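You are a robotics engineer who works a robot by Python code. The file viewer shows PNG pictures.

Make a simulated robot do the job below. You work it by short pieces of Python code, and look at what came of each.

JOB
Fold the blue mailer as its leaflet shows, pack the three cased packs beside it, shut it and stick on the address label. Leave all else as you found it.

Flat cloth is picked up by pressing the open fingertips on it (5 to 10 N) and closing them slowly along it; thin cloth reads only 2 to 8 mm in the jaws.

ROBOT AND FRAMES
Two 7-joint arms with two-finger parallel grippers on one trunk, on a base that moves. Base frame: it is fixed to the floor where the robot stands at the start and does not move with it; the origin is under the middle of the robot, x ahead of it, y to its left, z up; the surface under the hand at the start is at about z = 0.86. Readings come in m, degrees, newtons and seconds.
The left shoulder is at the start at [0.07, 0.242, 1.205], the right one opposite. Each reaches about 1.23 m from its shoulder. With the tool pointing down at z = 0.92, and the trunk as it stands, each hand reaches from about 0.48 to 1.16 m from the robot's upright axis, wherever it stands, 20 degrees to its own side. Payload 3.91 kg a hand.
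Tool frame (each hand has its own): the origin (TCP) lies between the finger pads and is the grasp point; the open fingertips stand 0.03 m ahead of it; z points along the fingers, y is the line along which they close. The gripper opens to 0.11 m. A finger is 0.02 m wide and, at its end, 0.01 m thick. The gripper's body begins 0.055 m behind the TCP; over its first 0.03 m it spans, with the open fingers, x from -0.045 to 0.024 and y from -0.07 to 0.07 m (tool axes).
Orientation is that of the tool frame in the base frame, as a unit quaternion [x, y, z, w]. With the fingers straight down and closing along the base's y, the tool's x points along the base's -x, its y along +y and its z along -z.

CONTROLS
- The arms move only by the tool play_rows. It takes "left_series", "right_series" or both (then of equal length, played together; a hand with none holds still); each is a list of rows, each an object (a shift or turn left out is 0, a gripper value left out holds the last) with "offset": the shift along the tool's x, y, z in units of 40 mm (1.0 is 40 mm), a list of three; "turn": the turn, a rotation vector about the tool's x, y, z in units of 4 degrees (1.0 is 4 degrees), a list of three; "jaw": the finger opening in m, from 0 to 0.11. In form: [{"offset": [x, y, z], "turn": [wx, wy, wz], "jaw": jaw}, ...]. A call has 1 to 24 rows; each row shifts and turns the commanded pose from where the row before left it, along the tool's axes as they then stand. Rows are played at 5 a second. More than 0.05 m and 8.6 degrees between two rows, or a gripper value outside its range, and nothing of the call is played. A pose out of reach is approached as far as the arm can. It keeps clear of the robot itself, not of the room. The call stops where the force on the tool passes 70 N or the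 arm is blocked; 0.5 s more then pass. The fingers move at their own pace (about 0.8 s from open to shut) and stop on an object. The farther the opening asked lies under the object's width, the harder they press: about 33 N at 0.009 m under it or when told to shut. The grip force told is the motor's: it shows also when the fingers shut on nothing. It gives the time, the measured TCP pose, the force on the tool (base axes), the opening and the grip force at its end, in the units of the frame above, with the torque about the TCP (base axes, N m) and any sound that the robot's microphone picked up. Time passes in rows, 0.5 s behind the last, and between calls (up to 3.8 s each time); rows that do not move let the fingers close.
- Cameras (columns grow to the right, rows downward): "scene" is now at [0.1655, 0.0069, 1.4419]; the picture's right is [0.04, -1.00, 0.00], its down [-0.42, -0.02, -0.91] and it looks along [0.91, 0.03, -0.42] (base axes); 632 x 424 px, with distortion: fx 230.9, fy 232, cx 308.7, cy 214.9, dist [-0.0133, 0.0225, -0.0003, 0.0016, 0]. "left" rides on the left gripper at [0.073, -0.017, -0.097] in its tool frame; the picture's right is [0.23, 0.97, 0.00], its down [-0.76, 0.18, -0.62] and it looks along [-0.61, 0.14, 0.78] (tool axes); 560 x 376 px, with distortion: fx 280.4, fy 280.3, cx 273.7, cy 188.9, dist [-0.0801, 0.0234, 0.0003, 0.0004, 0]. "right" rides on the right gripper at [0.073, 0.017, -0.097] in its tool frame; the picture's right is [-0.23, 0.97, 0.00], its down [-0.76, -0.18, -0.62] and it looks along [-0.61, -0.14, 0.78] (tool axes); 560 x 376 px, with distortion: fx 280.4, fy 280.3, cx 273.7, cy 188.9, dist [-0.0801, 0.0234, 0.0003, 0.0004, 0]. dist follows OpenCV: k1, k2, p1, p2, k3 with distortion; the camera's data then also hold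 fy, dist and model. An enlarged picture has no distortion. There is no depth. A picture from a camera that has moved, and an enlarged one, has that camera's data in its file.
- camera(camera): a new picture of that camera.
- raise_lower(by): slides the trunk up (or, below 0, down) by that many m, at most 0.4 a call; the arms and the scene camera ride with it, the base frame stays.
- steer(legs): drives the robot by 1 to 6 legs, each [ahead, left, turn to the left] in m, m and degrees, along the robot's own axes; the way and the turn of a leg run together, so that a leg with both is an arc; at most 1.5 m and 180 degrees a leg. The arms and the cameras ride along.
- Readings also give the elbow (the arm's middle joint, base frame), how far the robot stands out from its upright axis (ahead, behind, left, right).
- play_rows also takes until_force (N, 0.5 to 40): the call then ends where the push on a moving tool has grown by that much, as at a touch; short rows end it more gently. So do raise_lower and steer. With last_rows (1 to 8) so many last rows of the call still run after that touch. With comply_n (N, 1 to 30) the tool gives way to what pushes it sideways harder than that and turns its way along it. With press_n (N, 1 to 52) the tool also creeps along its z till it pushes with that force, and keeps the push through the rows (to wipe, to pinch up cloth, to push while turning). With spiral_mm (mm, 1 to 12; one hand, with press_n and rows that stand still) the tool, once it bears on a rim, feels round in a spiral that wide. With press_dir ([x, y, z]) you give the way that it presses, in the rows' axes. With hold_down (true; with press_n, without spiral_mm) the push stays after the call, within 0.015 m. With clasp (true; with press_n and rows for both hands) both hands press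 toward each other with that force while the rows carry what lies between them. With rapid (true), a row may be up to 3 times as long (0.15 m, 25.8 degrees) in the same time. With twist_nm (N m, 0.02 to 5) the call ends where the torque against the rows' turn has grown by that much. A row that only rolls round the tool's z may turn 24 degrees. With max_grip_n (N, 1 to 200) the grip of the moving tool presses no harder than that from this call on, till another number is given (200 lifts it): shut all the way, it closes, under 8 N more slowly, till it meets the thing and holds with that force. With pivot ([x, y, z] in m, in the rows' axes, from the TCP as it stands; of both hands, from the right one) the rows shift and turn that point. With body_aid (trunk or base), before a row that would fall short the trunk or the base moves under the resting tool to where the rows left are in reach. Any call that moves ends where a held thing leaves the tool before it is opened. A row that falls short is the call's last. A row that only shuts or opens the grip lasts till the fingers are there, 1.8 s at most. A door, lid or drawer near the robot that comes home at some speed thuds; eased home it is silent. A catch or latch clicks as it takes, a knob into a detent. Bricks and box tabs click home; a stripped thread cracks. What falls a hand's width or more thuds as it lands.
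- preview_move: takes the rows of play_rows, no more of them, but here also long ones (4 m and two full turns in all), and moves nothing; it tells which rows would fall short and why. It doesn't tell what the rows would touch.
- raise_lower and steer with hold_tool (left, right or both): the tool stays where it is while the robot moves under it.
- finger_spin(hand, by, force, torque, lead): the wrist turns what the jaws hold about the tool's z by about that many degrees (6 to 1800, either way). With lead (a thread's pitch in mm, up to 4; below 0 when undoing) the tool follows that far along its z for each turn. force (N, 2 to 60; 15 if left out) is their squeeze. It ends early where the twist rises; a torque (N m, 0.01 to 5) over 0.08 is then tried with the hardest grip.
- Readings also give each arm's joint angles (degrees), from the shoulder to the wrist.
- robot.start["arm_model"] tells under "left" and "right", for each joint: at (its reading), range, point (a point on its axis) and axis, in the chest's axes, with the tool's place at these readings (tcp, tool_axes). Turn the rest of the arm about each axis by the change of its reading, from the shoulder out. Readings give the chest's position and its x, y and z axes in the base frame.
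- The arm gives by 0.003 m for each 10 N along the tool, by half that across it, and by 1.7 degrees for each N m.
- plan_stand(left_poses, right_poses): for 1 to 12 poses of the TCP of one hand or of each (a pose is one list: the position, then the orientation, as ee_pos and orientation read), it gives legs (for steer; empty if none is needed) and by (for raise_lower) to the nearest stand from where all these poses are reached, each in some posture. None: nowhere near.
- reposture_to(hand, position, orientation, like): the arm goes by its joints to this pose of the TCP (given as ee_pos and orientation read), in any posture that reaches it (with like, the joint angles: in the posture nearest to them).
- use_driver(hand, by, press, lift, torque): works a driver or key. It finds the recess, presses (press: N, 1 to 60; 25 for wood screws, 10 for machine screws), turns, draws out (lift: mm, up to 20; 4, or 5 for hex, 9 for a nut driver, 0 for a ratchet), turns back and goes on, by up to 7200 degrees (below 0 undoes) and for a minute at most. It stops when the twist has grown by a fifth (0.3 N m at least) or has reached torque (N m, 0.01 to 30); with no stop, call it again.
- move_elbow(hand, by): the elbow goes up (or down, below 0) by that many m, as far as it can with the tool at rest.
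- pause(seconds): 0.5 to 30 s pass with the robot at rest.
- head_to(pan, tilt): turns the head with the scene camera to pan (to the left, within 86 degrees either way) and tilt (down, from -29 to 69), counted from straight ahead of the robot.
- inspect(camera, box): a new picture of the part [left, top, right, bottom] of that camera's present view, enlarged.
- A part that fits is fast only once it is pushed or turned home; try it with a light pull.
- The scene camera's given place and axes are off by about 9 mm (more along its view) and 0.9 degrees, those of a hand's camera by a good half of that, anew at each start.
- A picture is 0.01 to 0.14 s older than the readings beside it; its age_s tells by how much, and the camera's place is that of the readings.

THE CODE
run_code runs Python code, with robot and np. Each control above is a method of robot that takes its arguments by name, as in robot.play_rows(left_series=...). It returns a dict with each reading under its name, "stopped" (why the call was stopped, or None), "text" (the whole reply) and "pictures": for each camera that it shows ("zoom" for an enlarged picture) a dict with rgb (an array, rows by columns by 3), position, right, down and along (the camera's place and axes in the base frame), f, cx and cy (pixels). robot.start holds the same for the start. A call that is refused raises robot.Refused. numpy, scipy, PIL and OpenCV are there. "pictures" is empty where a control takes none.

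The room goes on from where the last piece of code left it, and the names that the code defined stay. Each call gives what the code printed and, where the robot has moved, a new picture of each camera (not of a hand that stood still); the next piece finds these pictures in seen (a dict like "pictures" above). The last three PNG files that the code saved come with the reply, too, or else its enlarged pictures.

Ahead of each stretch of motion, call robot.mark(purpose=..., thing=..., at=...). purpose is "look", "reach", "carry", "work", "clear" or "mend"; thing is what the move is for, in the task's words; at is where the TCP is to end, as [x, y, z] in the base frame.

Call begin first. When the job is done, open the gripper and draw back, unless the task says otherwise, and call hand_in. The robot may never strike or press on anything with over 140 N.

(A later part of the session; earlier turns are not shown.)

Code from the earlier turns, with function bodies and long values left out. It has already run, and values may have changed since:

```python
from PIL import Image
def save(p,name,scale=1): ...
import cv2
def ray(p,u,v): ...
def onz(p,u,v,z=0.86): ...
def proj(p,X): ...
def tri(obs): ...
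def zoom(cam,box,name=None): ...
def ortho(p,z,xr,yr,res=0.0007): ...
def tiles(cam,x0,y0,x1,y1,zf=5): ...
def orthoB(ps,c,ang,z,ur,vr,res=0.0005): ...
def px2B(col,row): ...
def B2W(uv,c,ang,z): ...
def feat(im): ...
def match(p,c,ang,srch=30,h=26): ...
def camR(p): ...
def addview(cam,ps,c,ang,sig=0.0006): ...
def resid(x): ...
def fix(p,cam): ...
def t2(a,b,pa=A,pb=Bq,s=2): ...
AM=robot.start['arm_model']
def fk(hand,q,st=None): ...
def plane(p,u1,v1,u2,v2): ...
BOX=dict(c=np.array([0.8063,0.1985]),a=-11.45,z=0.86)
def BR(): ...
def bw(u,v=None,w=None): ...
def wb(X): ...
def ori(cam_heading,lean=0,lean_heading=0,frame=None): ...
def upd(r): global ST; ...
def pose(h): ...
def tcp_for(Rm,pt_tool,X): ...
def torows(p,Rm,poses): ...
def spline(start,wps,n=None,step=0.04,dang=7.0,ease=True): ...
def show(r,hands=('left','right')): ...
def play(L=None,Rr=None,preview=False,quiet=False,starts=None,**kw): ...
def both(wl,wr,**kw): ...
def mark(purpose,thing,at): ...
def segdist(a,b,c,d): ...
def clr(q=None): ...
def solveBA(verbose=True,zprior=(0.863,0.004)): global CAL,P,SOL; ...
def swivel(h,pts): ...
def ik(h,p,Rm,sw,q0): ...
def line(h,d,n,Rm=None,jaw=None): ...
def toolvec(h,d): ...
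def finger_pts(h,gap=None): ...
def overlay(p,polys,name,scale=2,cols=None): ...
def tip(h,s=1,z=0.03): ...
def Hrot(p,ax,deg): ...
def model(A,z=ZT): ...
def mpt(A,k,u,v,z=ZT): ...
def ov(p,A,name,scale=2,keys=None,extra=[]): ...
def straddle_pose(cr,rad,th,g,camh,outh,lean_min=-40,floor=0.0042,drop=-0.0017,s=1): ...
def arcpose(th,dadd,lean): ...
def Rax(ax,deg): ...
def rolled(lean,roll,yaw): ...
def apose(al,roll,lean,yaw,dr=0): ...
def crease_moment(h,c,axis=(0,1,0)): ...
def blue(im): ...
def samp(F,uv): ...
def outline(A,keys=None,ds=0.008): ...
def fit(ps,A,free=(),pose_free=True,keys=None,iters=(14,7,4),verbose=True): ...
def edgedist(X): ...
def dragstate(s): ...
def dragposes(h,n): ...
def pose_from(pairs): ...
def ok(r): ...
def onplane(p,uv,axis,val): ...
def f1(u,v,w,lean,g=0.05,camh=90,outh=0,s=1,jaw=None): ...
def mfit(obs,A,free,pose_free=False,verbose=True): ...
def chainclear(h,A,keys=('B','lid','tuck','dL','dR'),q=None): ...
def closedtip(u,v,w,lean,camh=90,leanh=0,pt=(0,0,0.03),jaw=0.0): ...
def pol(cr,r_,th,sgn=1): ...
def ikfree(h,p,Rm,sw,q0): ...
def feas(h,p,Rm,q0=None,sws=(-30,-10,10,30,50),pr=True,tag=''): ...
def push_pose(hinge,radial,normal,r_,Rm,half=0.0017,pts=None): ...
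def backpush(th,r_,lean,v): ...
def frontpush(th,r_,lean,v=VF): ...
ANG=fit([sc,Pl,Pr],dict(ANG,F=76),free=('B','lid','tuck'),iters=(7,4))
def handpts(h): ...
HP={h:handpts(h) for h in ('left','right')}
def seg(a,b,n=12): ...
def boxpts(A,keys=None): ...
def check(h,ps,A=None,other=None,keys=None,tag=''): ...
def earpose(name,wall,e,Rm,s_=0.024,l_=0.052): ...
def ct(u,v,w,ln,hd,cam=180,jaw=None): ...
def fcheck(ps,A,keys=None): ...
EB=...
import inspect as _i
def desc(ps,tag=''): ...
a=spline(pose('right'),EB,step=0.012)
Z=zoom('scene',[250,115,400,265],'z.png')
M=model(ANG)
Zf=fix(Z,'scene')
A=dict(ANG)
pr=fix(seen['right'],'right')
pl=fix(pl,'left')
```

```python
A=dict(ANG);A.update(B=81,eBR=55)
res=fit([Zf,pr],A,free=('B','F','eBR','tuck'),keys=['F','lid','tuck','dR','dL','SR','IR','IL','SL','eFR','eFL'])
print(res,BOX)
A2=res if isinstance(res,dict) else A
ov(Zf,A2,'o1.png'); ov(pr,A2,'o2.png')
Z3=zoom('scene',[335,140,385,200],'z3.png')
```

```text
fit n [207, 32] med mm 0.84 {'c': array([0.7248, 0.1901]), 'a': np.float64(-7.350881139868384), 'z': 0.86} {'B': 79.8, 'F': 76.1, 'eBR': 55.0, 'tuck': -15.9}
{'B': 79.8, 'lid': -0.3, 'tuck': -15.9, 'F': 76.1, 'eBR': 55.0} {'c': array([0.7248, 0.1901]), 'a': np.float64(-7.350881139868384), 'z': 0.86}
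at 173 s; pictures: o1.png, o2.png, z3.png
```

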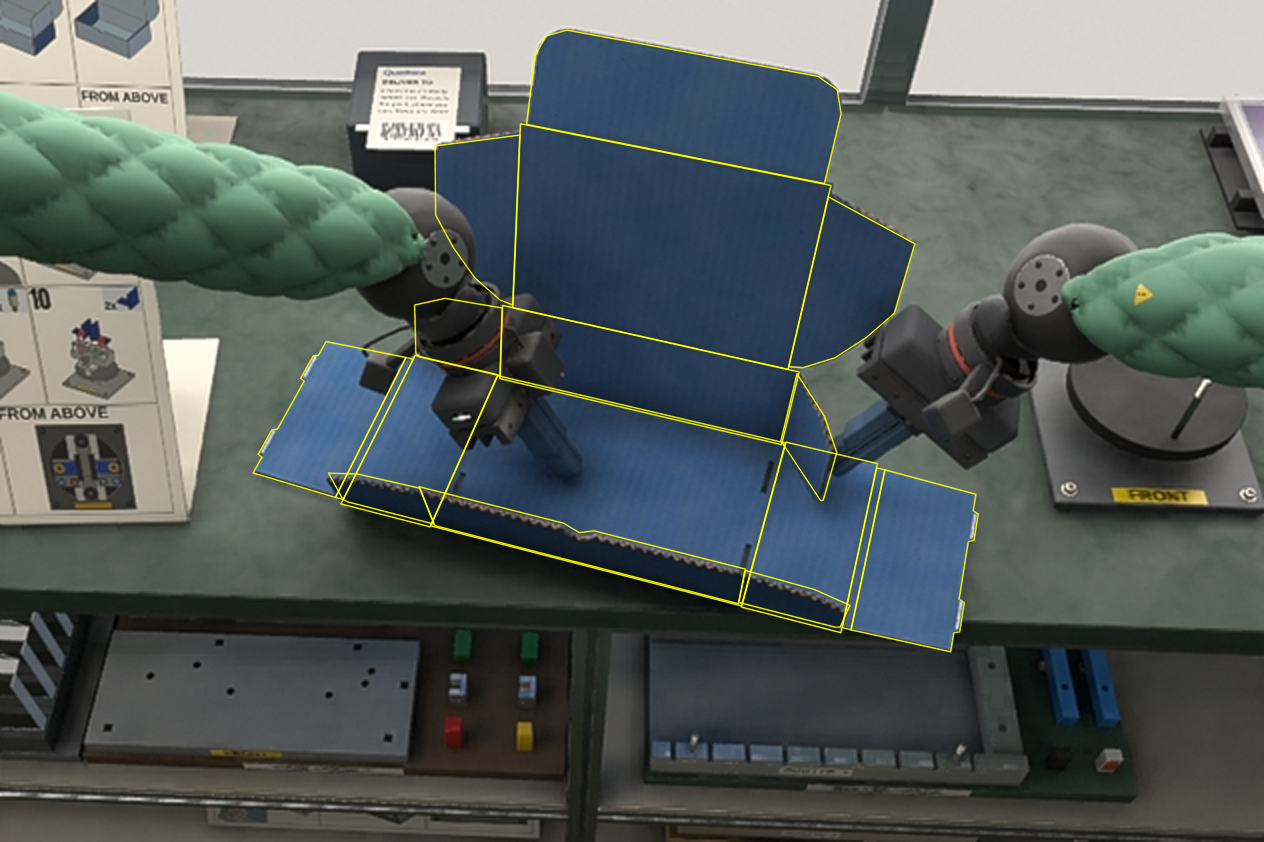

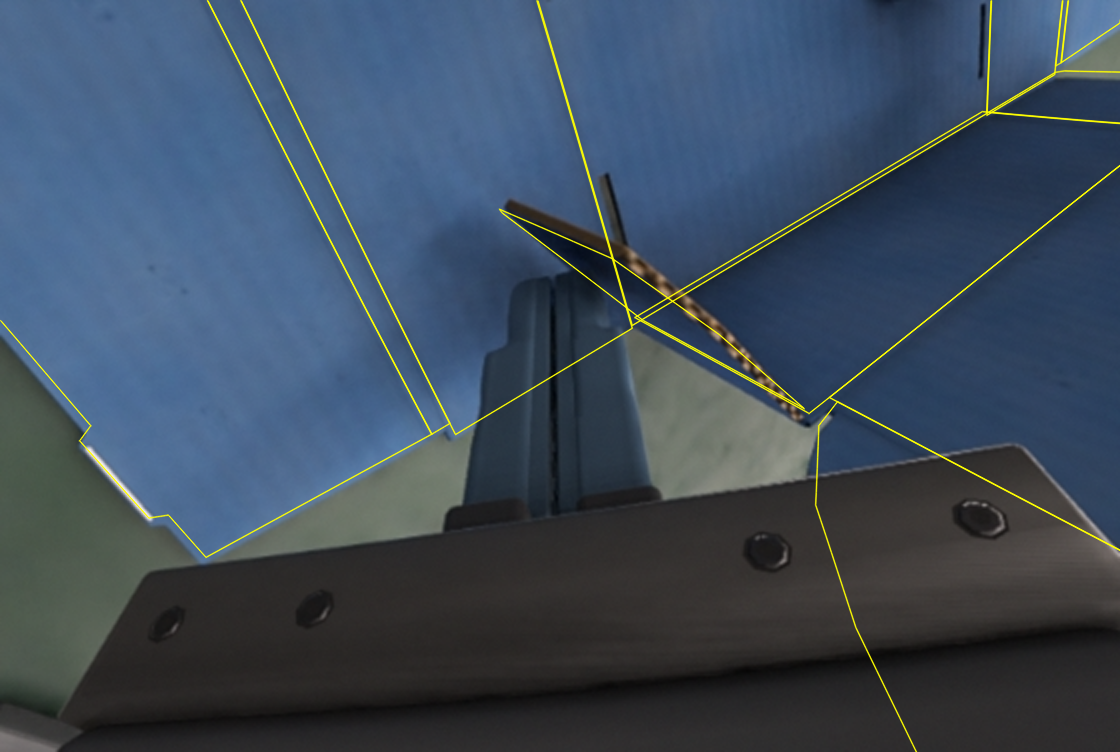

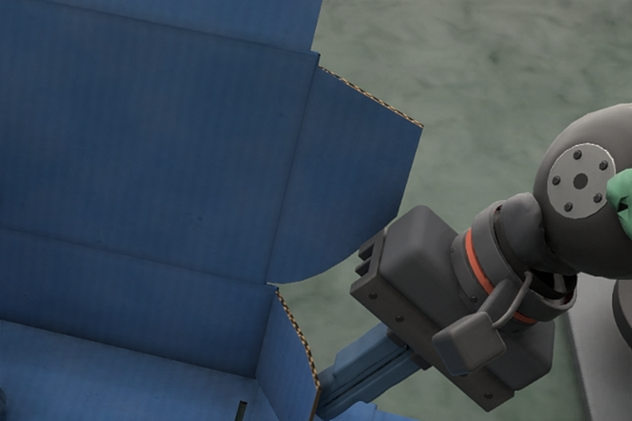

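```python
ANG.update(A2)
p,Rm=pose('right')
check('right',[(p,Rm,0)],ANG,other='left',tag='now') if False else None
try:
    check('right',[(p,Rm,0)],ANG,tag='now')
except Exception as e: print('E',e)
print(HP.shape if hasattr(HP,'shape') else type(HP))
print(np.round(HP.min(0),3),np.round(HP.max(0),3))
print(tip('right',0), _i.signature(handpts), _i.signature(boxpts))
for zlo,zhi in [(-0.06,-0.05),(-0.09,-0.06),(-0.13,-0.09),(-0.2,-0.13)]:
    m=(HP[:,2]>zlo)&(HP[:,2]<=zhi)
    if m.any(): print(zlo,zhi,np.round(HP[m].min(0),3),np.round(HP[m].max(0),3))
```

```text
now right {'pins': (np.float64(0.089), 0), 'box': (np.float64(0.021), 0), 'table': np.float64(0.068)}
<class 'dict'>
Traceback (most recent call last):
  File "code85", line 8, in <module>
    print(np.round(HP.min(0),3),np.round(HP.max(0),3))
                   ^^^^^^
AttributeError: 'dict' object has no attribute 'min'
at 173 s; pictures: none, as the robot has not moved
```

```python
for k,vv in HP.items(): print(k,np.shape(vv))
H=HP['right']
for zlo,zhi in [(-0.06,-0.05),(-0.09,-0.06),(-0.13,-0.09),(-0.2,-0.13)]:
    m=(H[:,2]>zlo)&(H[:,2]<=zhi)
    if m.any(): print(zlo,zhi,np.round(H[m].min(0),3),np.round(H[m].max(0),3))
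print(tip('right',0))
Z3f=fix(Z3,'scene')
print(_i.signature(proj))
im=np.ascontiguousarray(cv2.resize(Z3f['rgb'],None,fx=2,fy=2,interpolation=cv2.INTER_CUBIC))
def boxedges(lo,hi):
    import itertools
    c=np.array(list(itertools.product(*zip(lo,hi))))
    return [(c[i],c[j]) for i in range(8) for j in range(i) if np.sum(c[i]!=c[j])==1]
for (lo,hi,col) in [((-0.045,-0.07,-0.085),(0.024,0.07,-0.055),(255,255,0)),((-0.01,-0.012,-0.055),(0.01,0.012,0.03),(255,0,0))]:
    for a_,b_ in boxedges(lo,hi):
        pa=np.array(proj(Z3f,p+Rm@a_)).ravel()[:2]*2; pb=np.array(proj(Z3f,p+Rm@b_)).ravel()[:2]*2
        cv2.line(im,tuple(pa.astype(int)),tuple(pb.astype(int)),col,1,cv2.LINE_AA)
Image.fromarray(im).save('o1.png')
```

```text
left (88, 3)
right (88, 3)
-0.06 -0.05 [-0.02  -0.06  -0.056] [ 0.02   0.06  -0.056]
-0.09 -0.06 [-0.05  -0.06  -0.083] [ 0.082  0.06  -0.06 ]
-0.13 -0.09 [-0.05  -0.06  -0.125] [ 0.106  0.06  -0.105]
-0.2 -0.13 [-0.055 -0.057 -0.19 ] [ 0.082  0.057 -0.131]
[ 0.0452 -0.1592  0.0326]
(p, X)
at 173 s; pictures: o1.png
```

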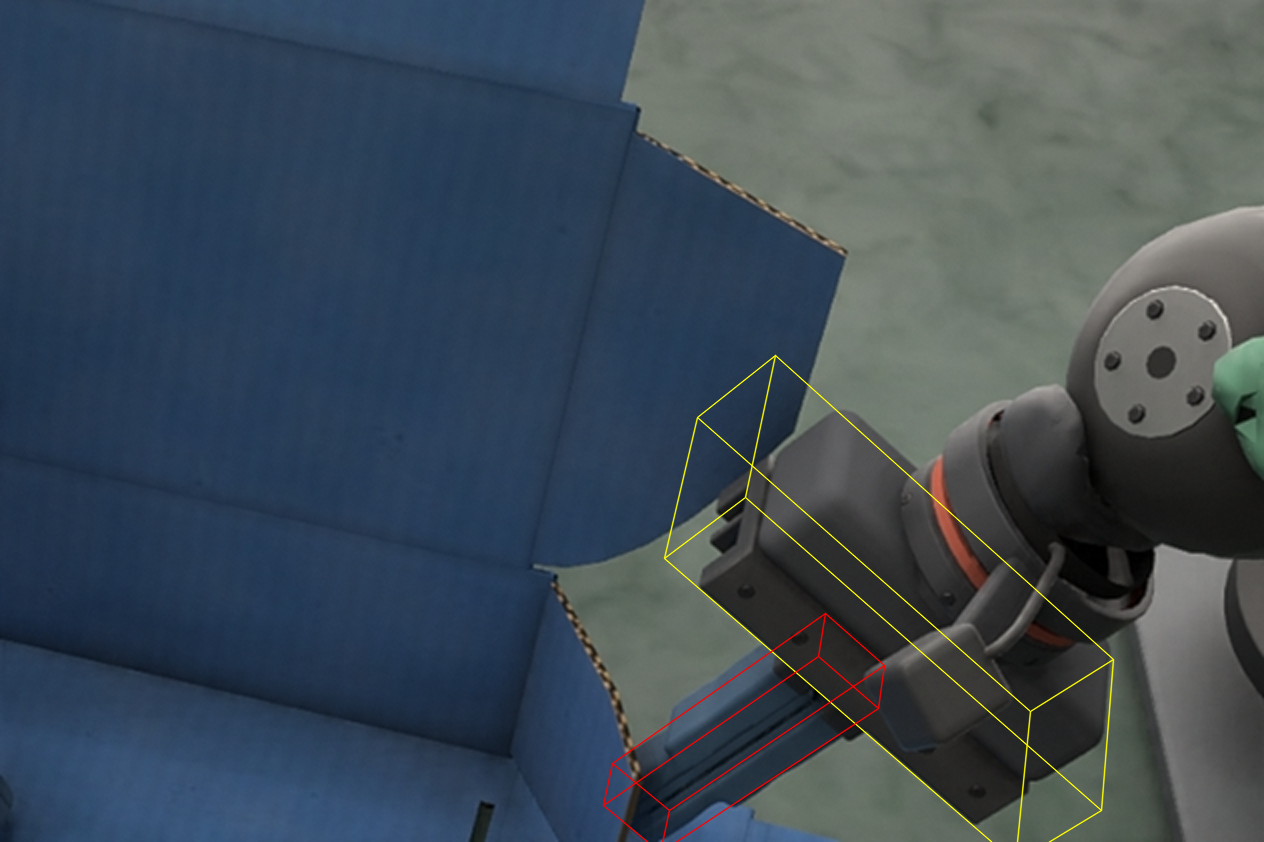

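```python
M=model(ANG); print(M[0]['eBR']); print(M[1]['eBR']); print(np.round(M[1]['dR'],4)); print(np.round(mpt(ANG,'eBR',0.1,-0.17),4))
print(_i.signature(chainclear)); print(np.shape(boxpts(ANG)) , np.round(boxpts(ANG)[:3],3))
```

```text
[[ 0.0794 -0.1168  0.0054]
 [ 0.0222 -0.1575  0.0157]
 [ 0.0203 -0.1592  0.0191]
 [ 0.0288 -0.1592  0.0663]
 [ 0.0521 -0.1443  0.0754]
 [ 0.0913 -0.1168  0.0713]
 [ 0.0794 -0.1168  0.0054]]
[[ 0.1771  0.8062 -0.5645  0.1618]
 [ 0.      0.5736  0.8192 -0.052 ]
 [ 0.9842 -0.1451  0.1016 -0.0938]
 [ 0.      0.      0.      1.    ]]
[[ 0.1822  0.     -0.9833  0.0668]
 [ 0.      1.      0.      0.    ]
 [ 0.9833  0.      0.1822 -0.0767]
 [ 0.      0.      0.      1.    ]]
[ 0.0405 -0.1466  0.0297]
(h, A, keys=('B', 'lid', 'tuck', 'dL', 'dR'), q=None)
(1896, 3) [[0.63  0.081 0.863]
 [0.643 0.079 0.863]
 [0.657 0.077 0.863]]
at 173 s; pictures: none, as the robot has not moved
```

```python
from matplotlib.path import Path as _P
```

```text
Traceback (most recent call last):
  File "code88", line 1, in <module>
    from matplotlib.path import Path as _P
ModuleNotFoundError: No module named 'matplotlib'
at 173 s; pictures: none, as the robot has not moved
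```

```python
FLAT=model({})[0]
PAN={}
for k,poly in FLAT.items():
    pts=[]
    for a_,b_ in zip(poly[:-1],poly[1:]):
        n_=max(2,int(np.linalg.norm(b_-a_)/0.002)); pts.append(a_+np.linspace(0,1,n_)[:,None]*(b_-a_))
    lo=poly.min(0);hi=poly.max(0)
    ct_=(poly[:,:2]*1000).astype(np.float32)
    g=[(u_,v_,poly[0,2]) for u_ in np.arange(lo[0]+0.002,hi[0],0.004) for v_ in np.arange(lo[1]+0.002,hi[1],0.004) if cv2.pointPolygonTest(ct_,(u_*1000,v_*1000),False)>0]
    if g: pts.append(np.array(g))
    pts=np.vstack(pts); pts[:,2]-=0.0016   # mid-plane
    PAN[k]=pts
def panpts(A,keys=None):
    T=model(A)[1]
    return {k:PAN[k]@T[k][:3,:3].T+T[k][:3,3] for k in (keys or PAN)}
def sdbox(P,lo,hi):
    lo=np.array(lo);hi=np.array(hi);q=np.abs(P-(lo+hi)/2)-(hi-lo)/2
    return np.linalg.norm(np.maximum(q,0),axis=1)+np.minimum(q.max(1),0)
def sdcap(P,a,b,r):
    a=np.array(a);b=np.array(b);t=np.clip((P-a)@(b-a)/((b-a)@(b-a)+1e-12),0,1)
    return np.linalg.norm(P-a-t[:,None]*(b-a),axis=1)-r
def handsd(P,h,g):
    cy=-0.017 if h=='left' else 0.017
    o={}
    for s_,nm in((1,'f+'),(-1,'f-')):
        ys=sorted([s_*g/2,s_*(g/2+0.0095)]); ys2=sorted([s_*g/2,s_*(g/2+0.0135)])
        o[nm]=np.minimum(sdbox(P,(-0.01,ys[0],0),(0.01,ys[1],0.03)),sdbox(P,(-0.011,ys2[0],-0.055),(0.011,ys2[1],0.006)))
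    yb=max(0.057,g/2+0.016)
    o['body']=np.minimum(sdbox(P,(-0.045,-yb,-0.085),(0.024,yb,-0.055)),sdbox(P,(-0.05,-0.058,-0.128),(0.024,0.058,-0.07)))
    o['wrist']=np.minimum(sdcap(P,(0,0,-0.14),(0,0,-0.17),0.048),sdcap(P,(0,0,-0.2),(0,0,-0.245),0.055))
    o['cam']=np.minimum(sdcap(P,(0.08,cy,-0.105),(0.085,cy,-0.112),0.028),sdcap(P,(0.085,cy,-0.125),(0.04,0,-0.16),0.016))
    return o
def BRm():
    B=BR() if callable(BR) else BR
    return B if isinstance(B,np.ndarray) else B.as_matrix()
def wbN(X): return (np.atleast_2d(X)-np.array([*BOX['c'],BOX['z']]))@BRm()
def bwN(X): return np.atleast_2d(X)@BRm().T+np.array([*BOX['c'],BOX['z']])
def clear(h,P_,A,g=None,keys=None,thr=0.012):
    p,Rm=P_[0],P_[1]
    if g is None: g=P_[2] if len(P_)>2 and P_[2] is not None else 0.0
    out={}
    for k,pts in panpts(A,keys).items():
        T=(bwN(pts)-p)@Rm
        for part,d in handsd(T,h,g).items():
            m=d.min()-0.0016
            if m<thr: out[part+'/'+k]=round(m*1000,1)
    return out
def handcloud(h,g):
    import itertools
    cy=-0.017 if h=='left' else 0.017
    pts=[]
    def bx(lo,hi,st=0.01):
        ax=[np.linspace(l,h_,max(2,int((h_-l)/st)+1)) for l,h_ in zip(lo,hi)]
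        pts.append(np.array(list(itertools.product(*ax))))
    for s_ in(1,-1):
        ys=sorted([s_*g/2,s_*(g/2+0.0095)]); bx((-0.01,ys[0],-0.055),(0.01,ys[1],0.03))
    yb=max(0.057,g/2+0.016)
    bx((-0.045,-yb,-0.085),(0.024,yb,-0.055)); bx((-0.05,-0.058,-0.128),(0.024,0.058,-0.07))
    rs=np.random.RandomState(0); S=rs.randn(150,3); S/=np.linalg.norm(S,axis=1)[:,None]
    for c_,r_ in [((0,0,-0.15),0.048),((0,0,-0.2),0.052),((0,0,-0.245),0.055),((0.083,cy,-0.108),0.03)]: pts.append(np.array(c_)+r_*S)
    return np.vstack(pts)
def hh(PL,PR):
    gl=PL[2] if len(PL)>2 and PL[2] is not None else 0; gr=PR[2] if len(PR)>2 and PR[2] is not None else 0
    W=handcloud('right',gr)@PR[1].T+PR[0]
    d=handsd((W-PL[0])@PL[1],'left',gl)
    return round(min(v.min() for v in d.values())*1000)
def lowest(h,P_):
    g=P_[2] if len(P_)>2 and P_[2] is not None else 0
    C=handcloud(h,g); W=C@P_[1].T+P_[0]; m=C[:,2]<-0.054
    return round((W[~m,2].min()-BOX['z'])*1000,1),round((W[m,2].min()-BOX['z'])*1000,1)
print(np.round(wbN(bw(0.1,0.2,0.3)),4))
print('now',clear('right',pose('right'),ANG), hh(pose('left'),pose('right')), lowest('right',pose('right')))
print('left',clear('left',pose('left'),ANG))
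for Bw in (75,88):
  EB2=[]
  for e,ln,hd in [(58,36,258),(70,36,245),(85,36,235),(100,36,228),(112,36,225),(124,36,225)]:
    Rm=ori(180,ln,hd)
    P_=earpose('eBR',Bw,e,Rm); A=dict(ANG,B=Bw,eBR=e)
    EB2.append(P_)
    print(Bw,e,np.round(wb(P_[0]+0.03*P_[1][:,2]),3),clear('right',P_,A),hh(pose('left'),P_))
```

```text
[[0.1 0.2 0.3]]
now {'f+/eBR': np.float64(-2.0), 'f-/eBR': np.float64(4.0), 'body/dR': np.float64(-7.0)} 180 (np.float64(25.8), np.float64(64.4))
left {'f+/base': np.float64(-1.2), 'f-/base': np.float64(-1.1)}
75 58 [ 0.056 -0.153  0.033] {'f+/eBR': np.float64(-0.0), 'f-/eBR': np.float64(6.4)} 175
75 70 [ 0.051 -0.144  0.035] {'f+/eBR': np.float64(-0.4), 'f-/eBR': np.float64(7.2)} 165
75 85 [ 0.047 -0.132  0.035] {'f+/eBR': np.float64(-0.8), 'f-/eBR': np.float64(6.8)} 151
75 100 [ 0.032 -0.116  0.04 ] {'f+/eBR': np.float64(-1.7), 'f-/eBR': np.float64(6.0)} 135
75 112 [ 0.035 -0.106  0.039] {'f+/eBR': np.float64(-1.6), 'f-/eBR': np.float64(5.5)} 125
75 124 [ 0.037 -0.095  0.038] {'f+/eBR': np.float64(-0.6), 'f-/eBR': np.float64(4.2)} 114
88 58 [ 0.048 -0.153  0.027] {'f+/eBR': np.float64(-0.6), 'f-/eBR': np.float64(5.6), 'body/dR': np.float64(-0.2)} 173
88 70 [ 0.044 -0.144  0.027] {'f+/eBR': np.float64(-0.2), 'f-/eBR': np.float64(6.2)} 162
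88 85 [ 0.04  -0.131  0.027] {'f+/eBR': np.float64(-1.0), 'f-/eBR': np.float64(6.8)} 149
88 100 [ 0.022 -0.116  0.028] {'f+/eBR': np.float64(-1.3), 'f-/eBR': np.float64(6.2)} 132
88 112 [ 0.025 -0.106  0.028] {'f+/eBR': np.float64(-1.3), 'f-/eBR': np.float64(5.6)} 122
88 124 [ 0.03  -0.096  0.028] {'cam/F': np.float64(10.4), 'cam/eFR': np.float64(11.8), 'f+/eBR': np.float64(-1.3), 'f-/eBR': np.float64(4.9)} 113
at 173 s; pictures: none, as the robot has not moved
```

```python
EB2=[]
for Bw,e,ln,hd in [(80,55,39,277),(80,60,38,258),(78,72,36,243),(76,85,35,234),(74,100,34,228),(73,112,34,225),(73,123,34,225)]:
    Rm=ori(180,ln,hd)
    P_=earpose('eBR',Bw,e,Rm,0.026,0.052); A=dict(ANG,B=Bw,eBR=e)
    EB2.append(P_)
    print(Bw,e,np.round(wb(P_[0]+0.03*P_[1][:,2]),3),clear('right',P_,A),clear('right',P_,dict(A,B=88),keys=['dR','lid','B']))
a=spline(pose('right'),EB2,step=0.012)
print(len(a))
pv=play(Rr=a,preview=True)
```

```text
80 55 [ 0.054 -0.154  0.033] {'f+/eBR': np.float64(-0.4), 'f-/eBR': np.float64(5.1), 'body/dR': np.float64(-5.7)} {'body/dR': np.float64(-5.9)}
80 60 [ 0.052 -0.151  0.033] {'f+/eBR': np.float64(-0.4), 'f-/eBR': np.float64(5.9)} {'body/dR': np.float64(-2.8)}
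78 72 [ 0.049 -0.143  0.035] {'f+/eBR': np.float64(0.0), 'f-/eBR': np.float64(6.9)} {}
76 85 [ 0.047 -0.132  0.037] {'f+/eBR': np.float64(-0.9), 'f-/eBR': np.float64(7.0)} {}
74 100 [ 0.033 -0.117  0.042] {'f+/eBR': np.float64(-1.2), 'f-/eBR': np.float64(6.2)} {}
73 112 [ 0.037 -0.106  0.042] {'f+/eBR': np.float64(-0.8), 'f-/eBR': np.float64(5.6)} {}
73 123 [ 0.039 -0.096  0.042] {'f+/eBR': np.float64(-0.8), 'f-/eBR': np.float64(4.4)} {}
11
preview 11 every row is in reach
at 173 s; pictures: scene
```

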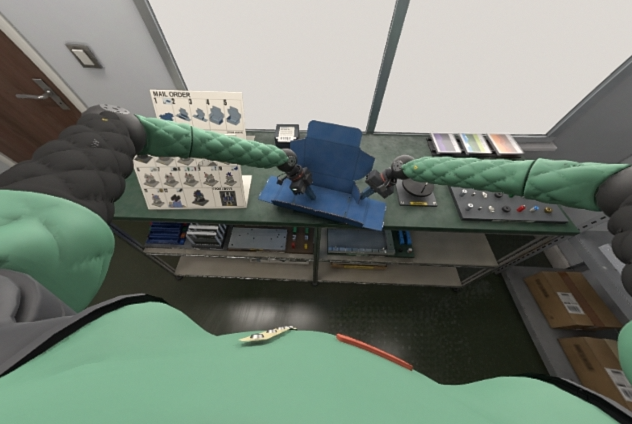

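```python
mark('work','back right ear (fold in)',a[-1][0])
r=play(Rr=a,until_force=7)
Z=zoom('scene',[250,115,400,265],'z.png')
```

```text
t 177.3 stopped: None
  left TCP(box) [-0.0011  0.0459  0.0339] z [-0.0186 -0.5326 -0.8462] F(box) [-0.2  2.1  9.8] gap 0.0 grip 25.5 q [73.4, 36.9, -111.8, 86.0, 112.1, -38.9, -68.4] elb [0.4702, 0.659, 1.3322]
  right TCP(box) [ 0.0255 -0.1088  0.0654] z [ 0.4019  0.3902 -0.8284] F(box) [ 0.8 -1.2 -0.4] gap 0.0 grip 0.0 q [70.3, 35.1, -107.6, 100.0, -143.8, 40.7, -81.5] elb [0.4767, -0.4042, 1.3098]
  > right joints allow a turn about the tool's z of: [320.0, -140.0]
  > stops so far: 2, the hardest at 138 N
at 177 s; pictures: scene, right, z.png
```

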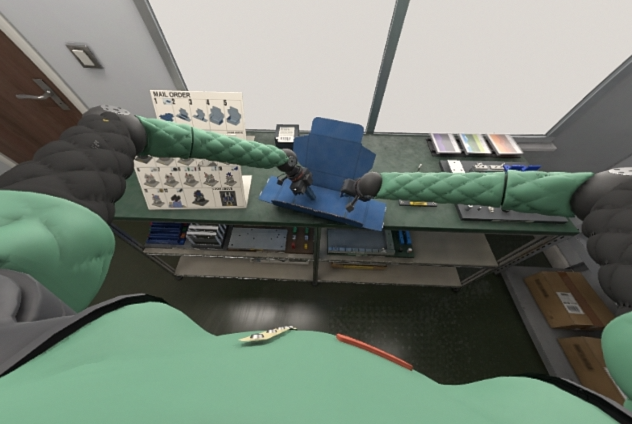

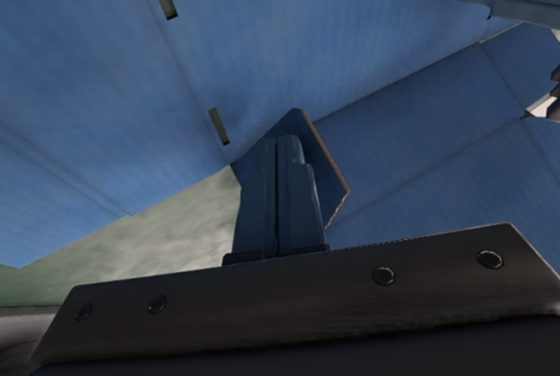

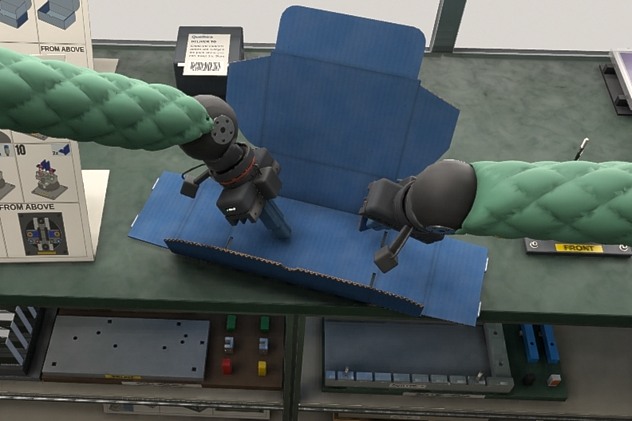

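```python
Zf=fix(Z,'scene'); pr=fix(seen['right'],'right')
A2=fit([Zf,pr],dict(ANG,B=65,eBR=120),free=('B','F'),keys=['F','lid','tuck','dR','dL','SR','IR','IL','SL','eFR','eFL'])
ANG.update(A2); ov(pr,ANG,'o2.png')
print([j['range'] for j in AM['right']['joints']] if 'joints' in AM['right'] else AM['right'].keys())
EF2=[]
for Fw,e,ln,hd in [(76,-12,30,228),(82,15,30,230),(86,35,30,234),(88,55,30,240),(86,75,30,248),(82,95,30,256),(78,110,30,262),(77,123,30,266)]:
    Rm=ori(180,ln,hd)
    P_=earpose('eFR',Fw,e,Rm,0.026,0.052); A=dict(ANG,F=Fw,eFR=e,B=62,eBR=76)
    EF2.append(P_)
    print(Fw,e,np.round(wb(P_[0]+0.03*P_[1][:,2]),3),clear('right',P_,A),hh(pose('left'),P_))
inF=[ct(0.025,-0.135,0.05,33,228),ct(-0.03,-0.16,0.09,30,232),ct(-0.095,-0.165,0.095,29,232),ct(-0.122,-0.162,0.055,29,230),EF2[0]]
a=spline(pose('right'),inF,step=0.03)
for P_ in a: print(np.round(wb(P_[0]+0.03*P_[1][:,2]),3),clear('right',P_,dict(ANG,B=62,eBR=76)))
a2=spline(a[-1],EF2[1:],step=0.014)
print(len(a),len(a2))
pv=play(Rr=a+a2,preview=True)
```

```text
fit n [211, 28] med mm 0.6 {'c': array([0.7237, 0.1895]), 'a': np.float64(-7.5416854692801145), 'z': 0.86} {'B': 66.7, 'F': 77.4}
dict_keys(['at', 'range', 'point', 'axis', 'slides', 'tcp', 'tool_axes'])
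76 -12 [-0.107 -0.158  0.022] {'f+/eFR': np.float64(1.5), 'f-/eFR': np.float64(-0.9)} 186
82 15 [-0.081 -0.174  0.028] {'f+/eFR': np.float64(-0.1), 'f-/eFR': np.float64(1.8)} 199
86 35 [-0.062 -0.168  0.029] {'f+/eFR': np.float64(-0.8), 'f-/eFR': np.float64(3.6)} 189
88 55 [-0.048 -0.155  0.029] {'f+/eFR': np.float64(-1.3), 'f-/eFR': np.float64(5.0)} 174
86 75 [-0.041 -0.139  0.031] {'f+/eFR': np.float64(-1.5), 'f-/eFR': np.float64(6.4)} 157
82 95 [-0.022 -0.122  0.036] {'f+/eFR': np.float64(-1.2), 'f-/eFR': np.float64(6.5)} 139
78 110 [-0.028 -0.108  0.04 ] {'f+/eFR': np.float64(-1.3), 'f-/eFR': np.float64(5.6)} 127
77 123 [-0.034 -0.098  0.039] {'f+/eFR': np.float64(-1.1), 'f-/eFR': np.float64(4.6)} 117
[ 0.035 -0.115  0.043] {'f+/eBR': np.float64(7.0), 'f-/eBR': np.float64(-4.5)}
[ 0.023 -0.137  0.052] {'f+/eBR': np.float64(-4.4), 'f-/eBR': np.float64(-0.3)}
[ 0.002 -0.15   0.071] {}
[-0.024 -0.159  0.088] {}
[-0.054 -0.163  0.093] {}
[-0.086 -0.165  0.095] {}
[-0.109 -0.164  0.086] {}
[-0.122 -0.162  0.055] {}
[-0.115 -0.16   0.033] {}
[-0.107 -0.158  0.022] {'f+/eFR': np.float64(10.9), 'f-/eFR': np.float64(11.0)}
Traceback (most recent call last):
  File "code92", line 14, in <module>
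    a2=spline(a[-1],EF2[1:],step=0.014)
  File "code13", line 49, in spline
    while not ok(make(n)): n+=1
              ~~^^^^^^^^^
  File "code13", line 42, in ok
    p,Rm=start
    ^^^^
ValueError: too many values to unpack (expected 2)
at 177 s; pictures: o2.png
```

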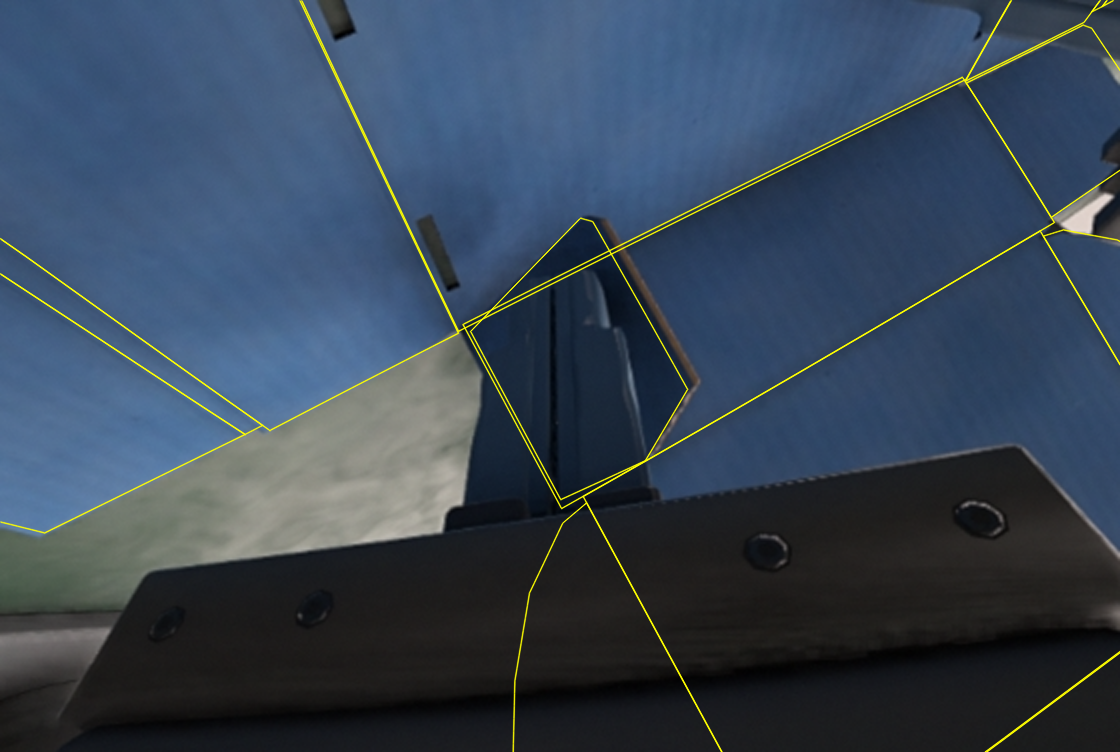

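```python
inF=[ct(0.028,-0.148,0.052,33,230),ct(-0.03,-0.165,0.09,30,232),ct(-0.095,-0.167,0.095,29,232),ct(-0.122,-0.162,0.055,29,230),EF2[0]]
a=spline(pose('right'),inF,step=0.03)
a2=spline(a[-1][:2],EF2[1:],step=0.014)
print(len(a),len(a2),AM['right']['range'])
pv=play(Rr=a+a2,preview=True)
```

```text
11 12 [[-66.0, 170.0], [-23.0, 147.0], [-147.0, 147.0], [2.0, 144.0], [-164.0, 164.0], [-115.0, 115.0], [-172.0, 172.0]]
preview 23 every row is in reach
at 177 s; pictures: scene
```

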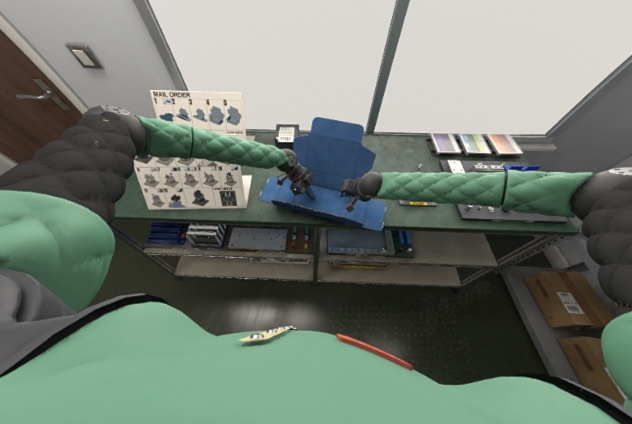

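```python
mark('reach','front right ear',a[-1][0])
r=ok(play(Rr=a))
Zb_=zoom('scene',[250,115,400,265],'zb.png')
mark('work','front right ear (fold in)',a2[-1][0])
r=play(Rr=a2,until_force=7)
Z=zoom('scene',[250,115,400,265],'z.png')
```

```text
t 180.6 stopped: None
  left TCP(box) [-0.0002  0.0467  0.0339] z [-0.0154 -0.5337 -0.8455] F(box) [1.  1.9 8.6] gap 0.0 grip 25.9 q [73.4, 36.9, -111.6, 85.9, 112.1, -39.0, -68.5] elb [0.467, 0.6623, 1.3323]
  right TCP(box) [-0.1177 -0.1695  0.0485] z [ 0.3319  0.3722 -0.8668] F(box) [-0.2  0.3 -1.1] gap 0.0 grip 0.1 q [65.3, 43.6, -109.4, 115.6, -152.0, 47.4, -74.6] elb [0.4126, -0.4683, 1.29]
  > right joints allow a turn about the tool's z of: [320.0, -130.0]
  > stops so far: 2, the hardest at 138 N
t 186.8 stopped: None
  left TCP(box) [0.0018 0.0484 0.0335] z [-0.0136 -0.5352 -0.8446] F(box) [ 0.2 -0.7  8.6] gap 0.0 grip 25.9 q [73.2, 36.9, -111.5, 85.9, 112.0, -38.9, -68.6] elb [0.4678, 0.6582, 1.3321]
  right TCP(box) [-0.0356 -0.1117  0.0665] z [ 0.0415  0.4981 -0.8661] F(box) [ 0.6 -1.2  0.2] gap 0.0 grip 0.0 q [77.4, 35.1, -116.7, 100.7, -105.2, 29.4, -101.8] elb [0.4878, -0.4057, 1.3617]
  > right joints allow a turn about the tool's z of: [290.0, -90.0]
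  > stops so far: 2, the hardest at 138 N
at 187 s; pictures: scene, right, zb.png, z.png
```

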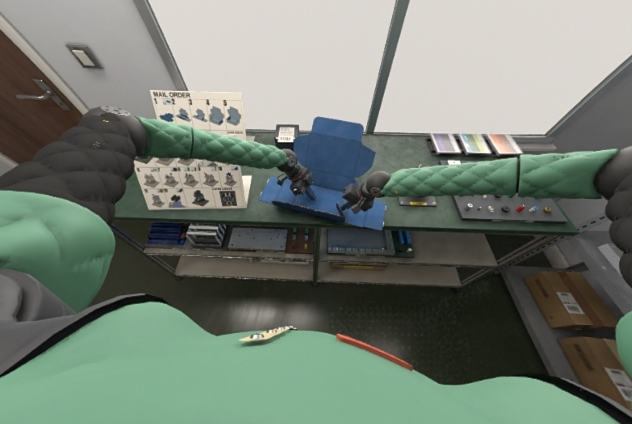

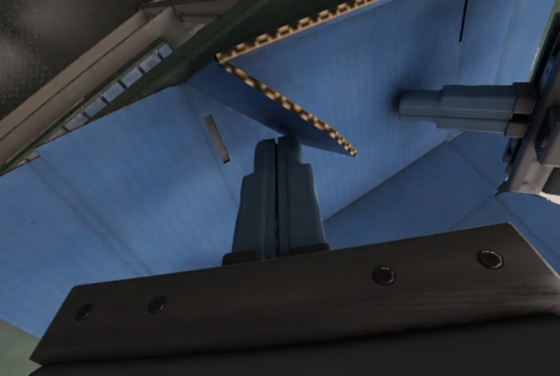

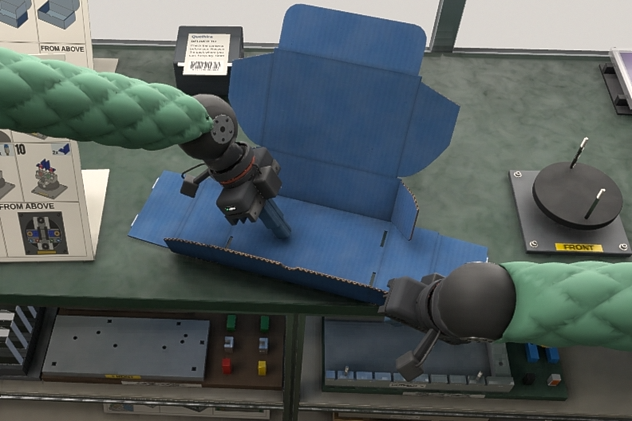

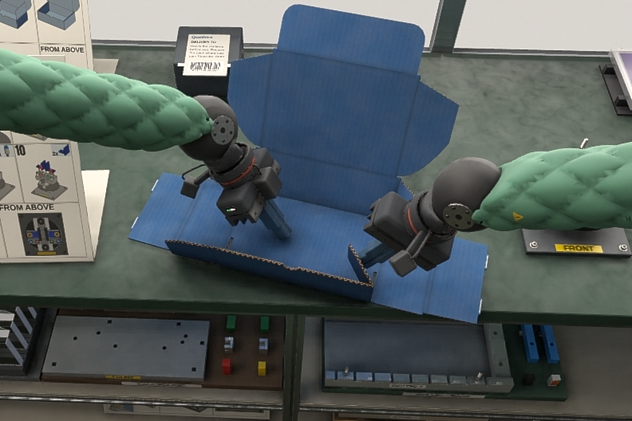

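```python
Zf=fix(Z,'scene'); Zbf=fix(Zb_,'scene')
pr=fix(robot.inspect(camera='right',box=[0,0,560,376])['pictures']['zoom'],'right')
A2=fit([Zf,pr],dict(ANG,B=65,eBR=68,eFR=122),free=('B','F'),keys=['F','lid','tuck','dR','dL','SR','IR','IL','SL','eFL'])
ANG.update(A2); ov(pr,ANG,'o2.png'); ov(Zf,ANG,'o1.png'); ov(Zbf,dict(ANG,eFR=0,B=62),'o3.png')
for v_ in (-0.19,-0.23,-0.255,-0.271,-0.29):
    print(v_,[round(float(edgedist(bw(u_,v_,0))),4) for u_ in (-0.08,-0.067,-0.055)])
print(np.round(FLAT['IR'],4)); print(np.round(FLAT['SR'],4)); print(np.round(FLAT['tR'],4));print(np.round(FLAT['eFR'],4))
```

```text
fit n [207, 46] med mm 0.62 {'c': array([0.7256, 0.1885]), 'a': np.float64(-6.659312159144331), 'z': 0.86} {'B': 61.1, 'F': 76.0}
-0.19 [-0.0115, 0.0011, 0.0127]
-0.23 [-0.0215, -0.0089, 0.0027]
-0.255 [-0.0277, -0.0151, -0.0035]
-0.271 [-0.0317, -0.0191, -0.0075]
-0.29 [-0.0364, -0.0238, -0.0122]
[[-0.0765 -0.2002  0.0035]
 [-0.0735 -0.271   0.0035]
 [-0.057  -0.271   0.0035]
 [-0.055  -0.275   0.0035]
 [-0.029  -0.275   0.0035]
 [-0.027  -0.271   0.0035]
 [ 0.027  -0.271   0.0035]
 [ 0.029  -0.275   0.0035]
 [ 0.055  -0.275   0.0035]
 [ 0.057  -0.271   0.0035]
 [ 0.0735 -0.271   0.0035]
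 [ 0.0765 -0.2002  0.0035]
 [-0.0765 -0.2002  0.0035]]
[[-0.081  -0.1208  0.0035]
 [-0.081  -0.1937  0.0035]
 [ 0.081  -0.1937  0.0035]
 [ 0.081  -0.1208  0.0035]
 [-0.081  -0.1208  0.0035]]
[[-0.0765 -0.1937  0.0035]
 [-0.0765 -0.2002  0.0035]
 [ 0.0765 -0.2002  0.0035]
 [ 0.0765 -0.1937  0.0035]
 [-0.0765 -0.1937  0.0035]]
[[-0.083  -0.118   0.0035]
 [-0.083  -0.189   0.0035]
 [-0.086  -0.192   0.0035]
 [-0.134  -0.192   0.0035]
 [-0.147  -0.166   0.0035]
 [-0.15   -0.118   0.0035]
 [-0.083  -0.118   0.0035]]
at 187 s; pictures: o2.png, o1.png, o3.png
```

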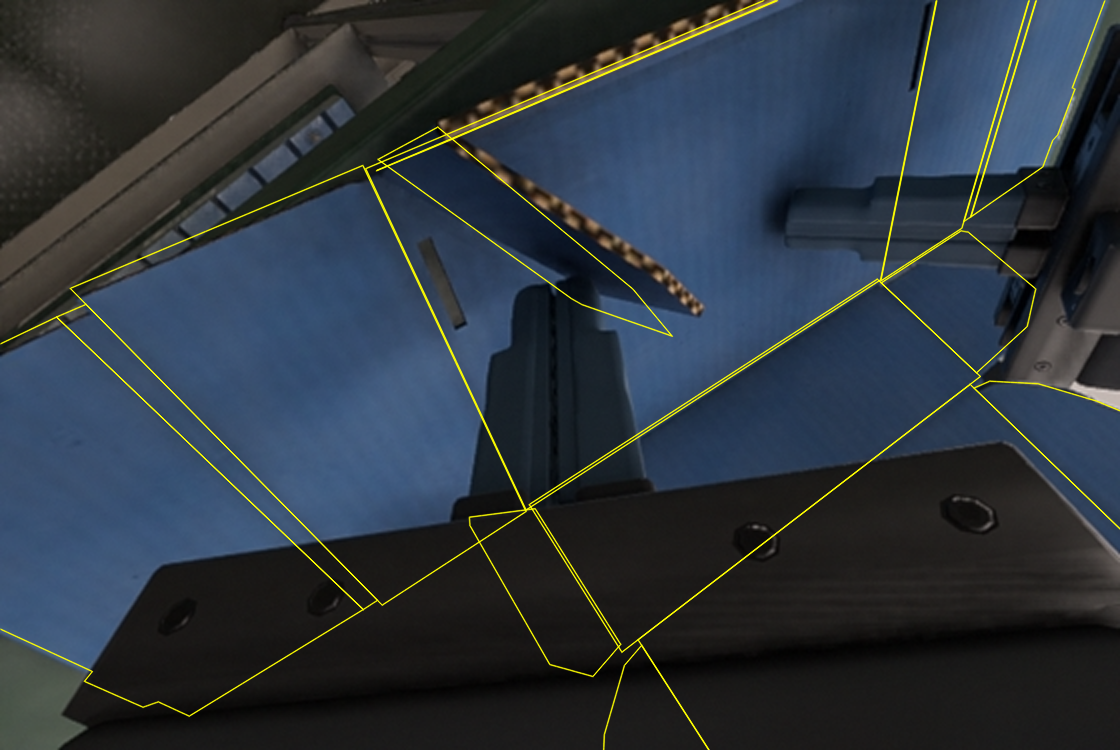

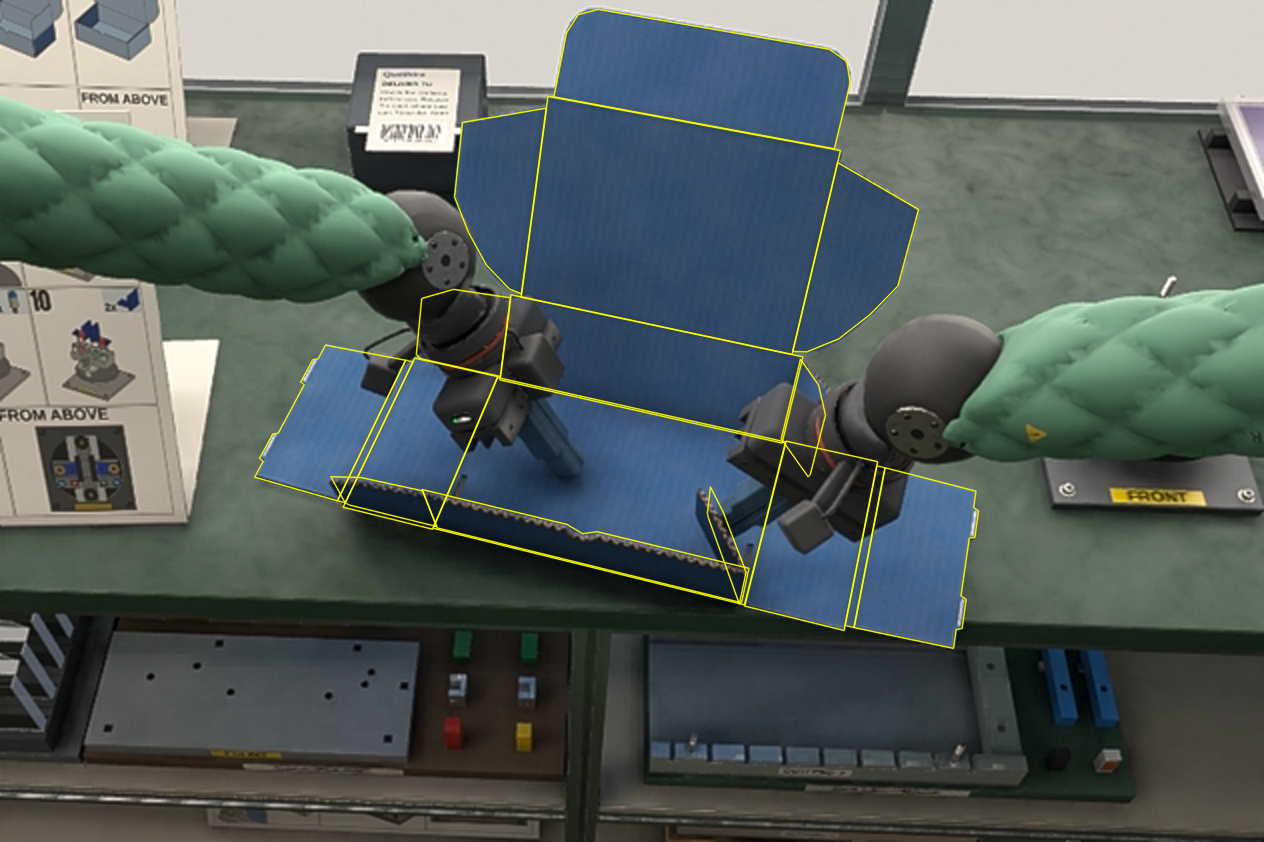

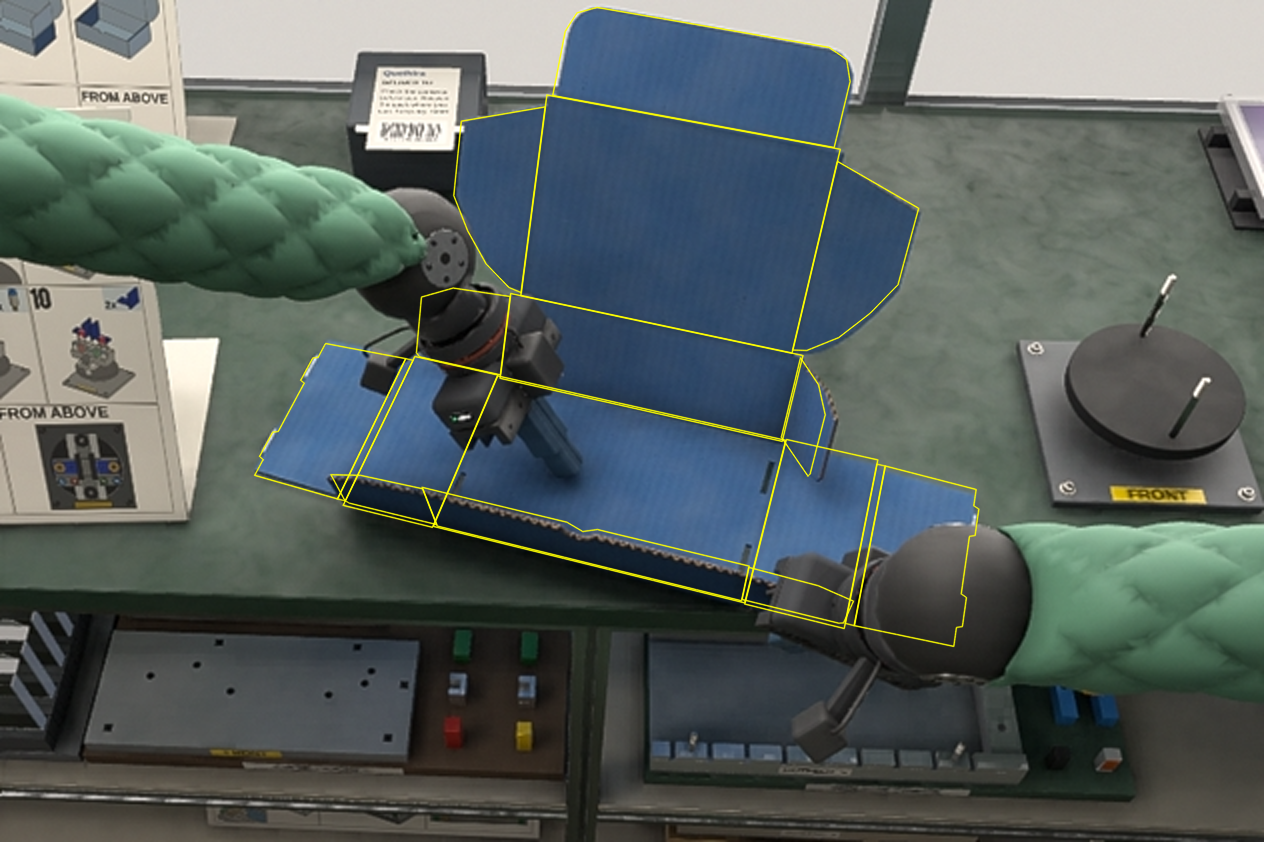

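```python
def fingerpose(Rm,Pb,g,s=-1):
    # inner tip edge of finger s at box point Pb
    return (bw(*Pb)-0.03*Rm[:,2]-s*g/2*Rm[:,1],Rm,g)
def wingpose(A,side,u_,depth,jaw=None,yoff=0.0):
    sv=-1 if side=='R' else 1
    T=model(A)[1]['I'+side]
    pf=np.array([u_,sv*(0.271-depth+0.03),0.0019+yoff])
    z=np.array([0,-sv,0.]);x=np.array([-1.,0,0]);Rf=np.c_[x,np.cross(z,x),z]
    return (bw(*(T[:3,:3]@pf+T[:3,3])),BRm()@T[:3,:3]@Rf,jaw)
def tipb(P_): return np.round(wb(P_[0]+0.03*P_[1][:,2]),3)
ANG.update(eFR=60,eBR=60)
R45=ori(180,45,270); print(np.round(BRm().T@R45,2))
UH=-0.068
pre=fingerpose(R45,(UH,-0.283,0.0),0.04)
hook=fingerpose(R45,(UH,-0.262,-0.013),0.04)
w1=[ct(-0.03,-0.165,0.045,33,268,jaw=0.0),fingerpose(ori(180,41,270),(-0.055,-0.262,0.028),0.03),pre]
a=spline(pose('right'),w1,step=0.03)
for P_ in a+[hook]: print(tipb(P_),P_[2],clear('right',P_,ANG),lowest('right',P_))
pv=play(Rr=a+spline(pre[:2],[hook],step=0.02),preview=True)
for S_,I_ in [(45,0),(38,40),(30,70),(30,95),(45,82),(60,66),(75,52),(90,38)]:
    A=dict(ANG,SR=S_,tR=4,IR=I_,eFR=max(60,S_),eBR=max(60,S_))
    P_=wingpose(A,'R',-0.062,0.04,0.003)
    print(S_,I_,tipb(P_),{k:v for k,v in clear('right',P_,A).items() if not k.endswith('/IR')},hh(pose('left'),P_))
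    feas('right',P_[0],P_[1])
```

```text
[[-1.    0.    0.  ]
 [ 0.    0.71  0.71]
 [-0.    0.71 -0.71]]
[-0.036 -0.112  0.042] 0.0 {'f+/eFR': np.float64(9.2), 'f-/eFR': np.float64(-2.1)} (np.float64(37.1), np.float64(85.6))
[-0.033 -0.14   0.044] 0.0 {'f+/eFR': np.float64(-7.2), 'f-/eFR': np.float64(-6.2)} (np.float64(39.0), np.float64(85.8))
[-0.03  -0.168  0.045] 0.03 {'f+/eFR': np.float64(-6.0)} (np.float64(31.4), np.float64(84.4))
[-0.033 -0.197  0.045] 0.03 {} (np.float64(30.1), np.float64(79.8))
[-0.043 -0.226  0.042] 0.03 {} (np.float64(27.0), np.float64(73.3))
[-0.055 -0.25   0.038] 0.03 {} (np.float64(21.9), np.float64(64.9))
[-0.063 -0.263  0.024] 0.04 {'f-/IR': np.float64(6.8)} (np.float64(4.1), np.float64(46.7))
[-0.068 -0.269  0.014] 0.04 {'f-/IR': np.float64(7.2)} (np.float64(-6.7), np.float64(33.9))
[-0.068 -0.248  0.001] 0.04 {'f+/IR': np.float64(11.8), 'f-/IR': np.float64(1.7)} (np.float64(-19.7), np.float64(20.9))
preview 10 every row is in reach
45 0 [-0.062 -0.197  0.082] {} 230
 right margin 38 sw -10 [  44.   51.  -73.  106.  -96.   46. -132.] 
38 40 [-0.062 -0.187  0.082] {} 196
 right margin 37 sw 10 [  77.   40. -109.  107. -107.   59. -102.] 
30 70 [-0.062 -0.182  0.072] {} 151
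 right margin 35 sw 10 [  77.   30. -111.  102. -109.   80.  -96.] 
30 95 [-0.062 -0.17   0.066] {'f+/eFR': np.float64(-2.4)} 77
 right margin 17 sw 30 [  87.   12. -130.   92.  -95.   88.  -90.] 
45 82 [-0.062 -0.156  0.082] {'f+/eFR': np.float64(0.4)} 65
 right margin 17 sw 30 [  88.   10. -130.   91.  -94.   91.  -90.] 
60 66 [-0.062 -0.14   0.095] {'f+/eFR': np.float64(11.1)} 62
 right margin 18 sw 30 [  89.    9. -129.   91.  -92.   91.  -90.] 
75 52 [-0.062 -0.121  0.102] {} 47
 right margin 18 sw 30 [  89.    7. -129.   90.  -91.   92.  -90.] 
90 38 [-0.062 -0.1    0.104] {} 27
 right margin 18 sw 30 [  89.    5. -129.   87.  -90.   93.  -90.]
at 187 s; pictures: scene
```

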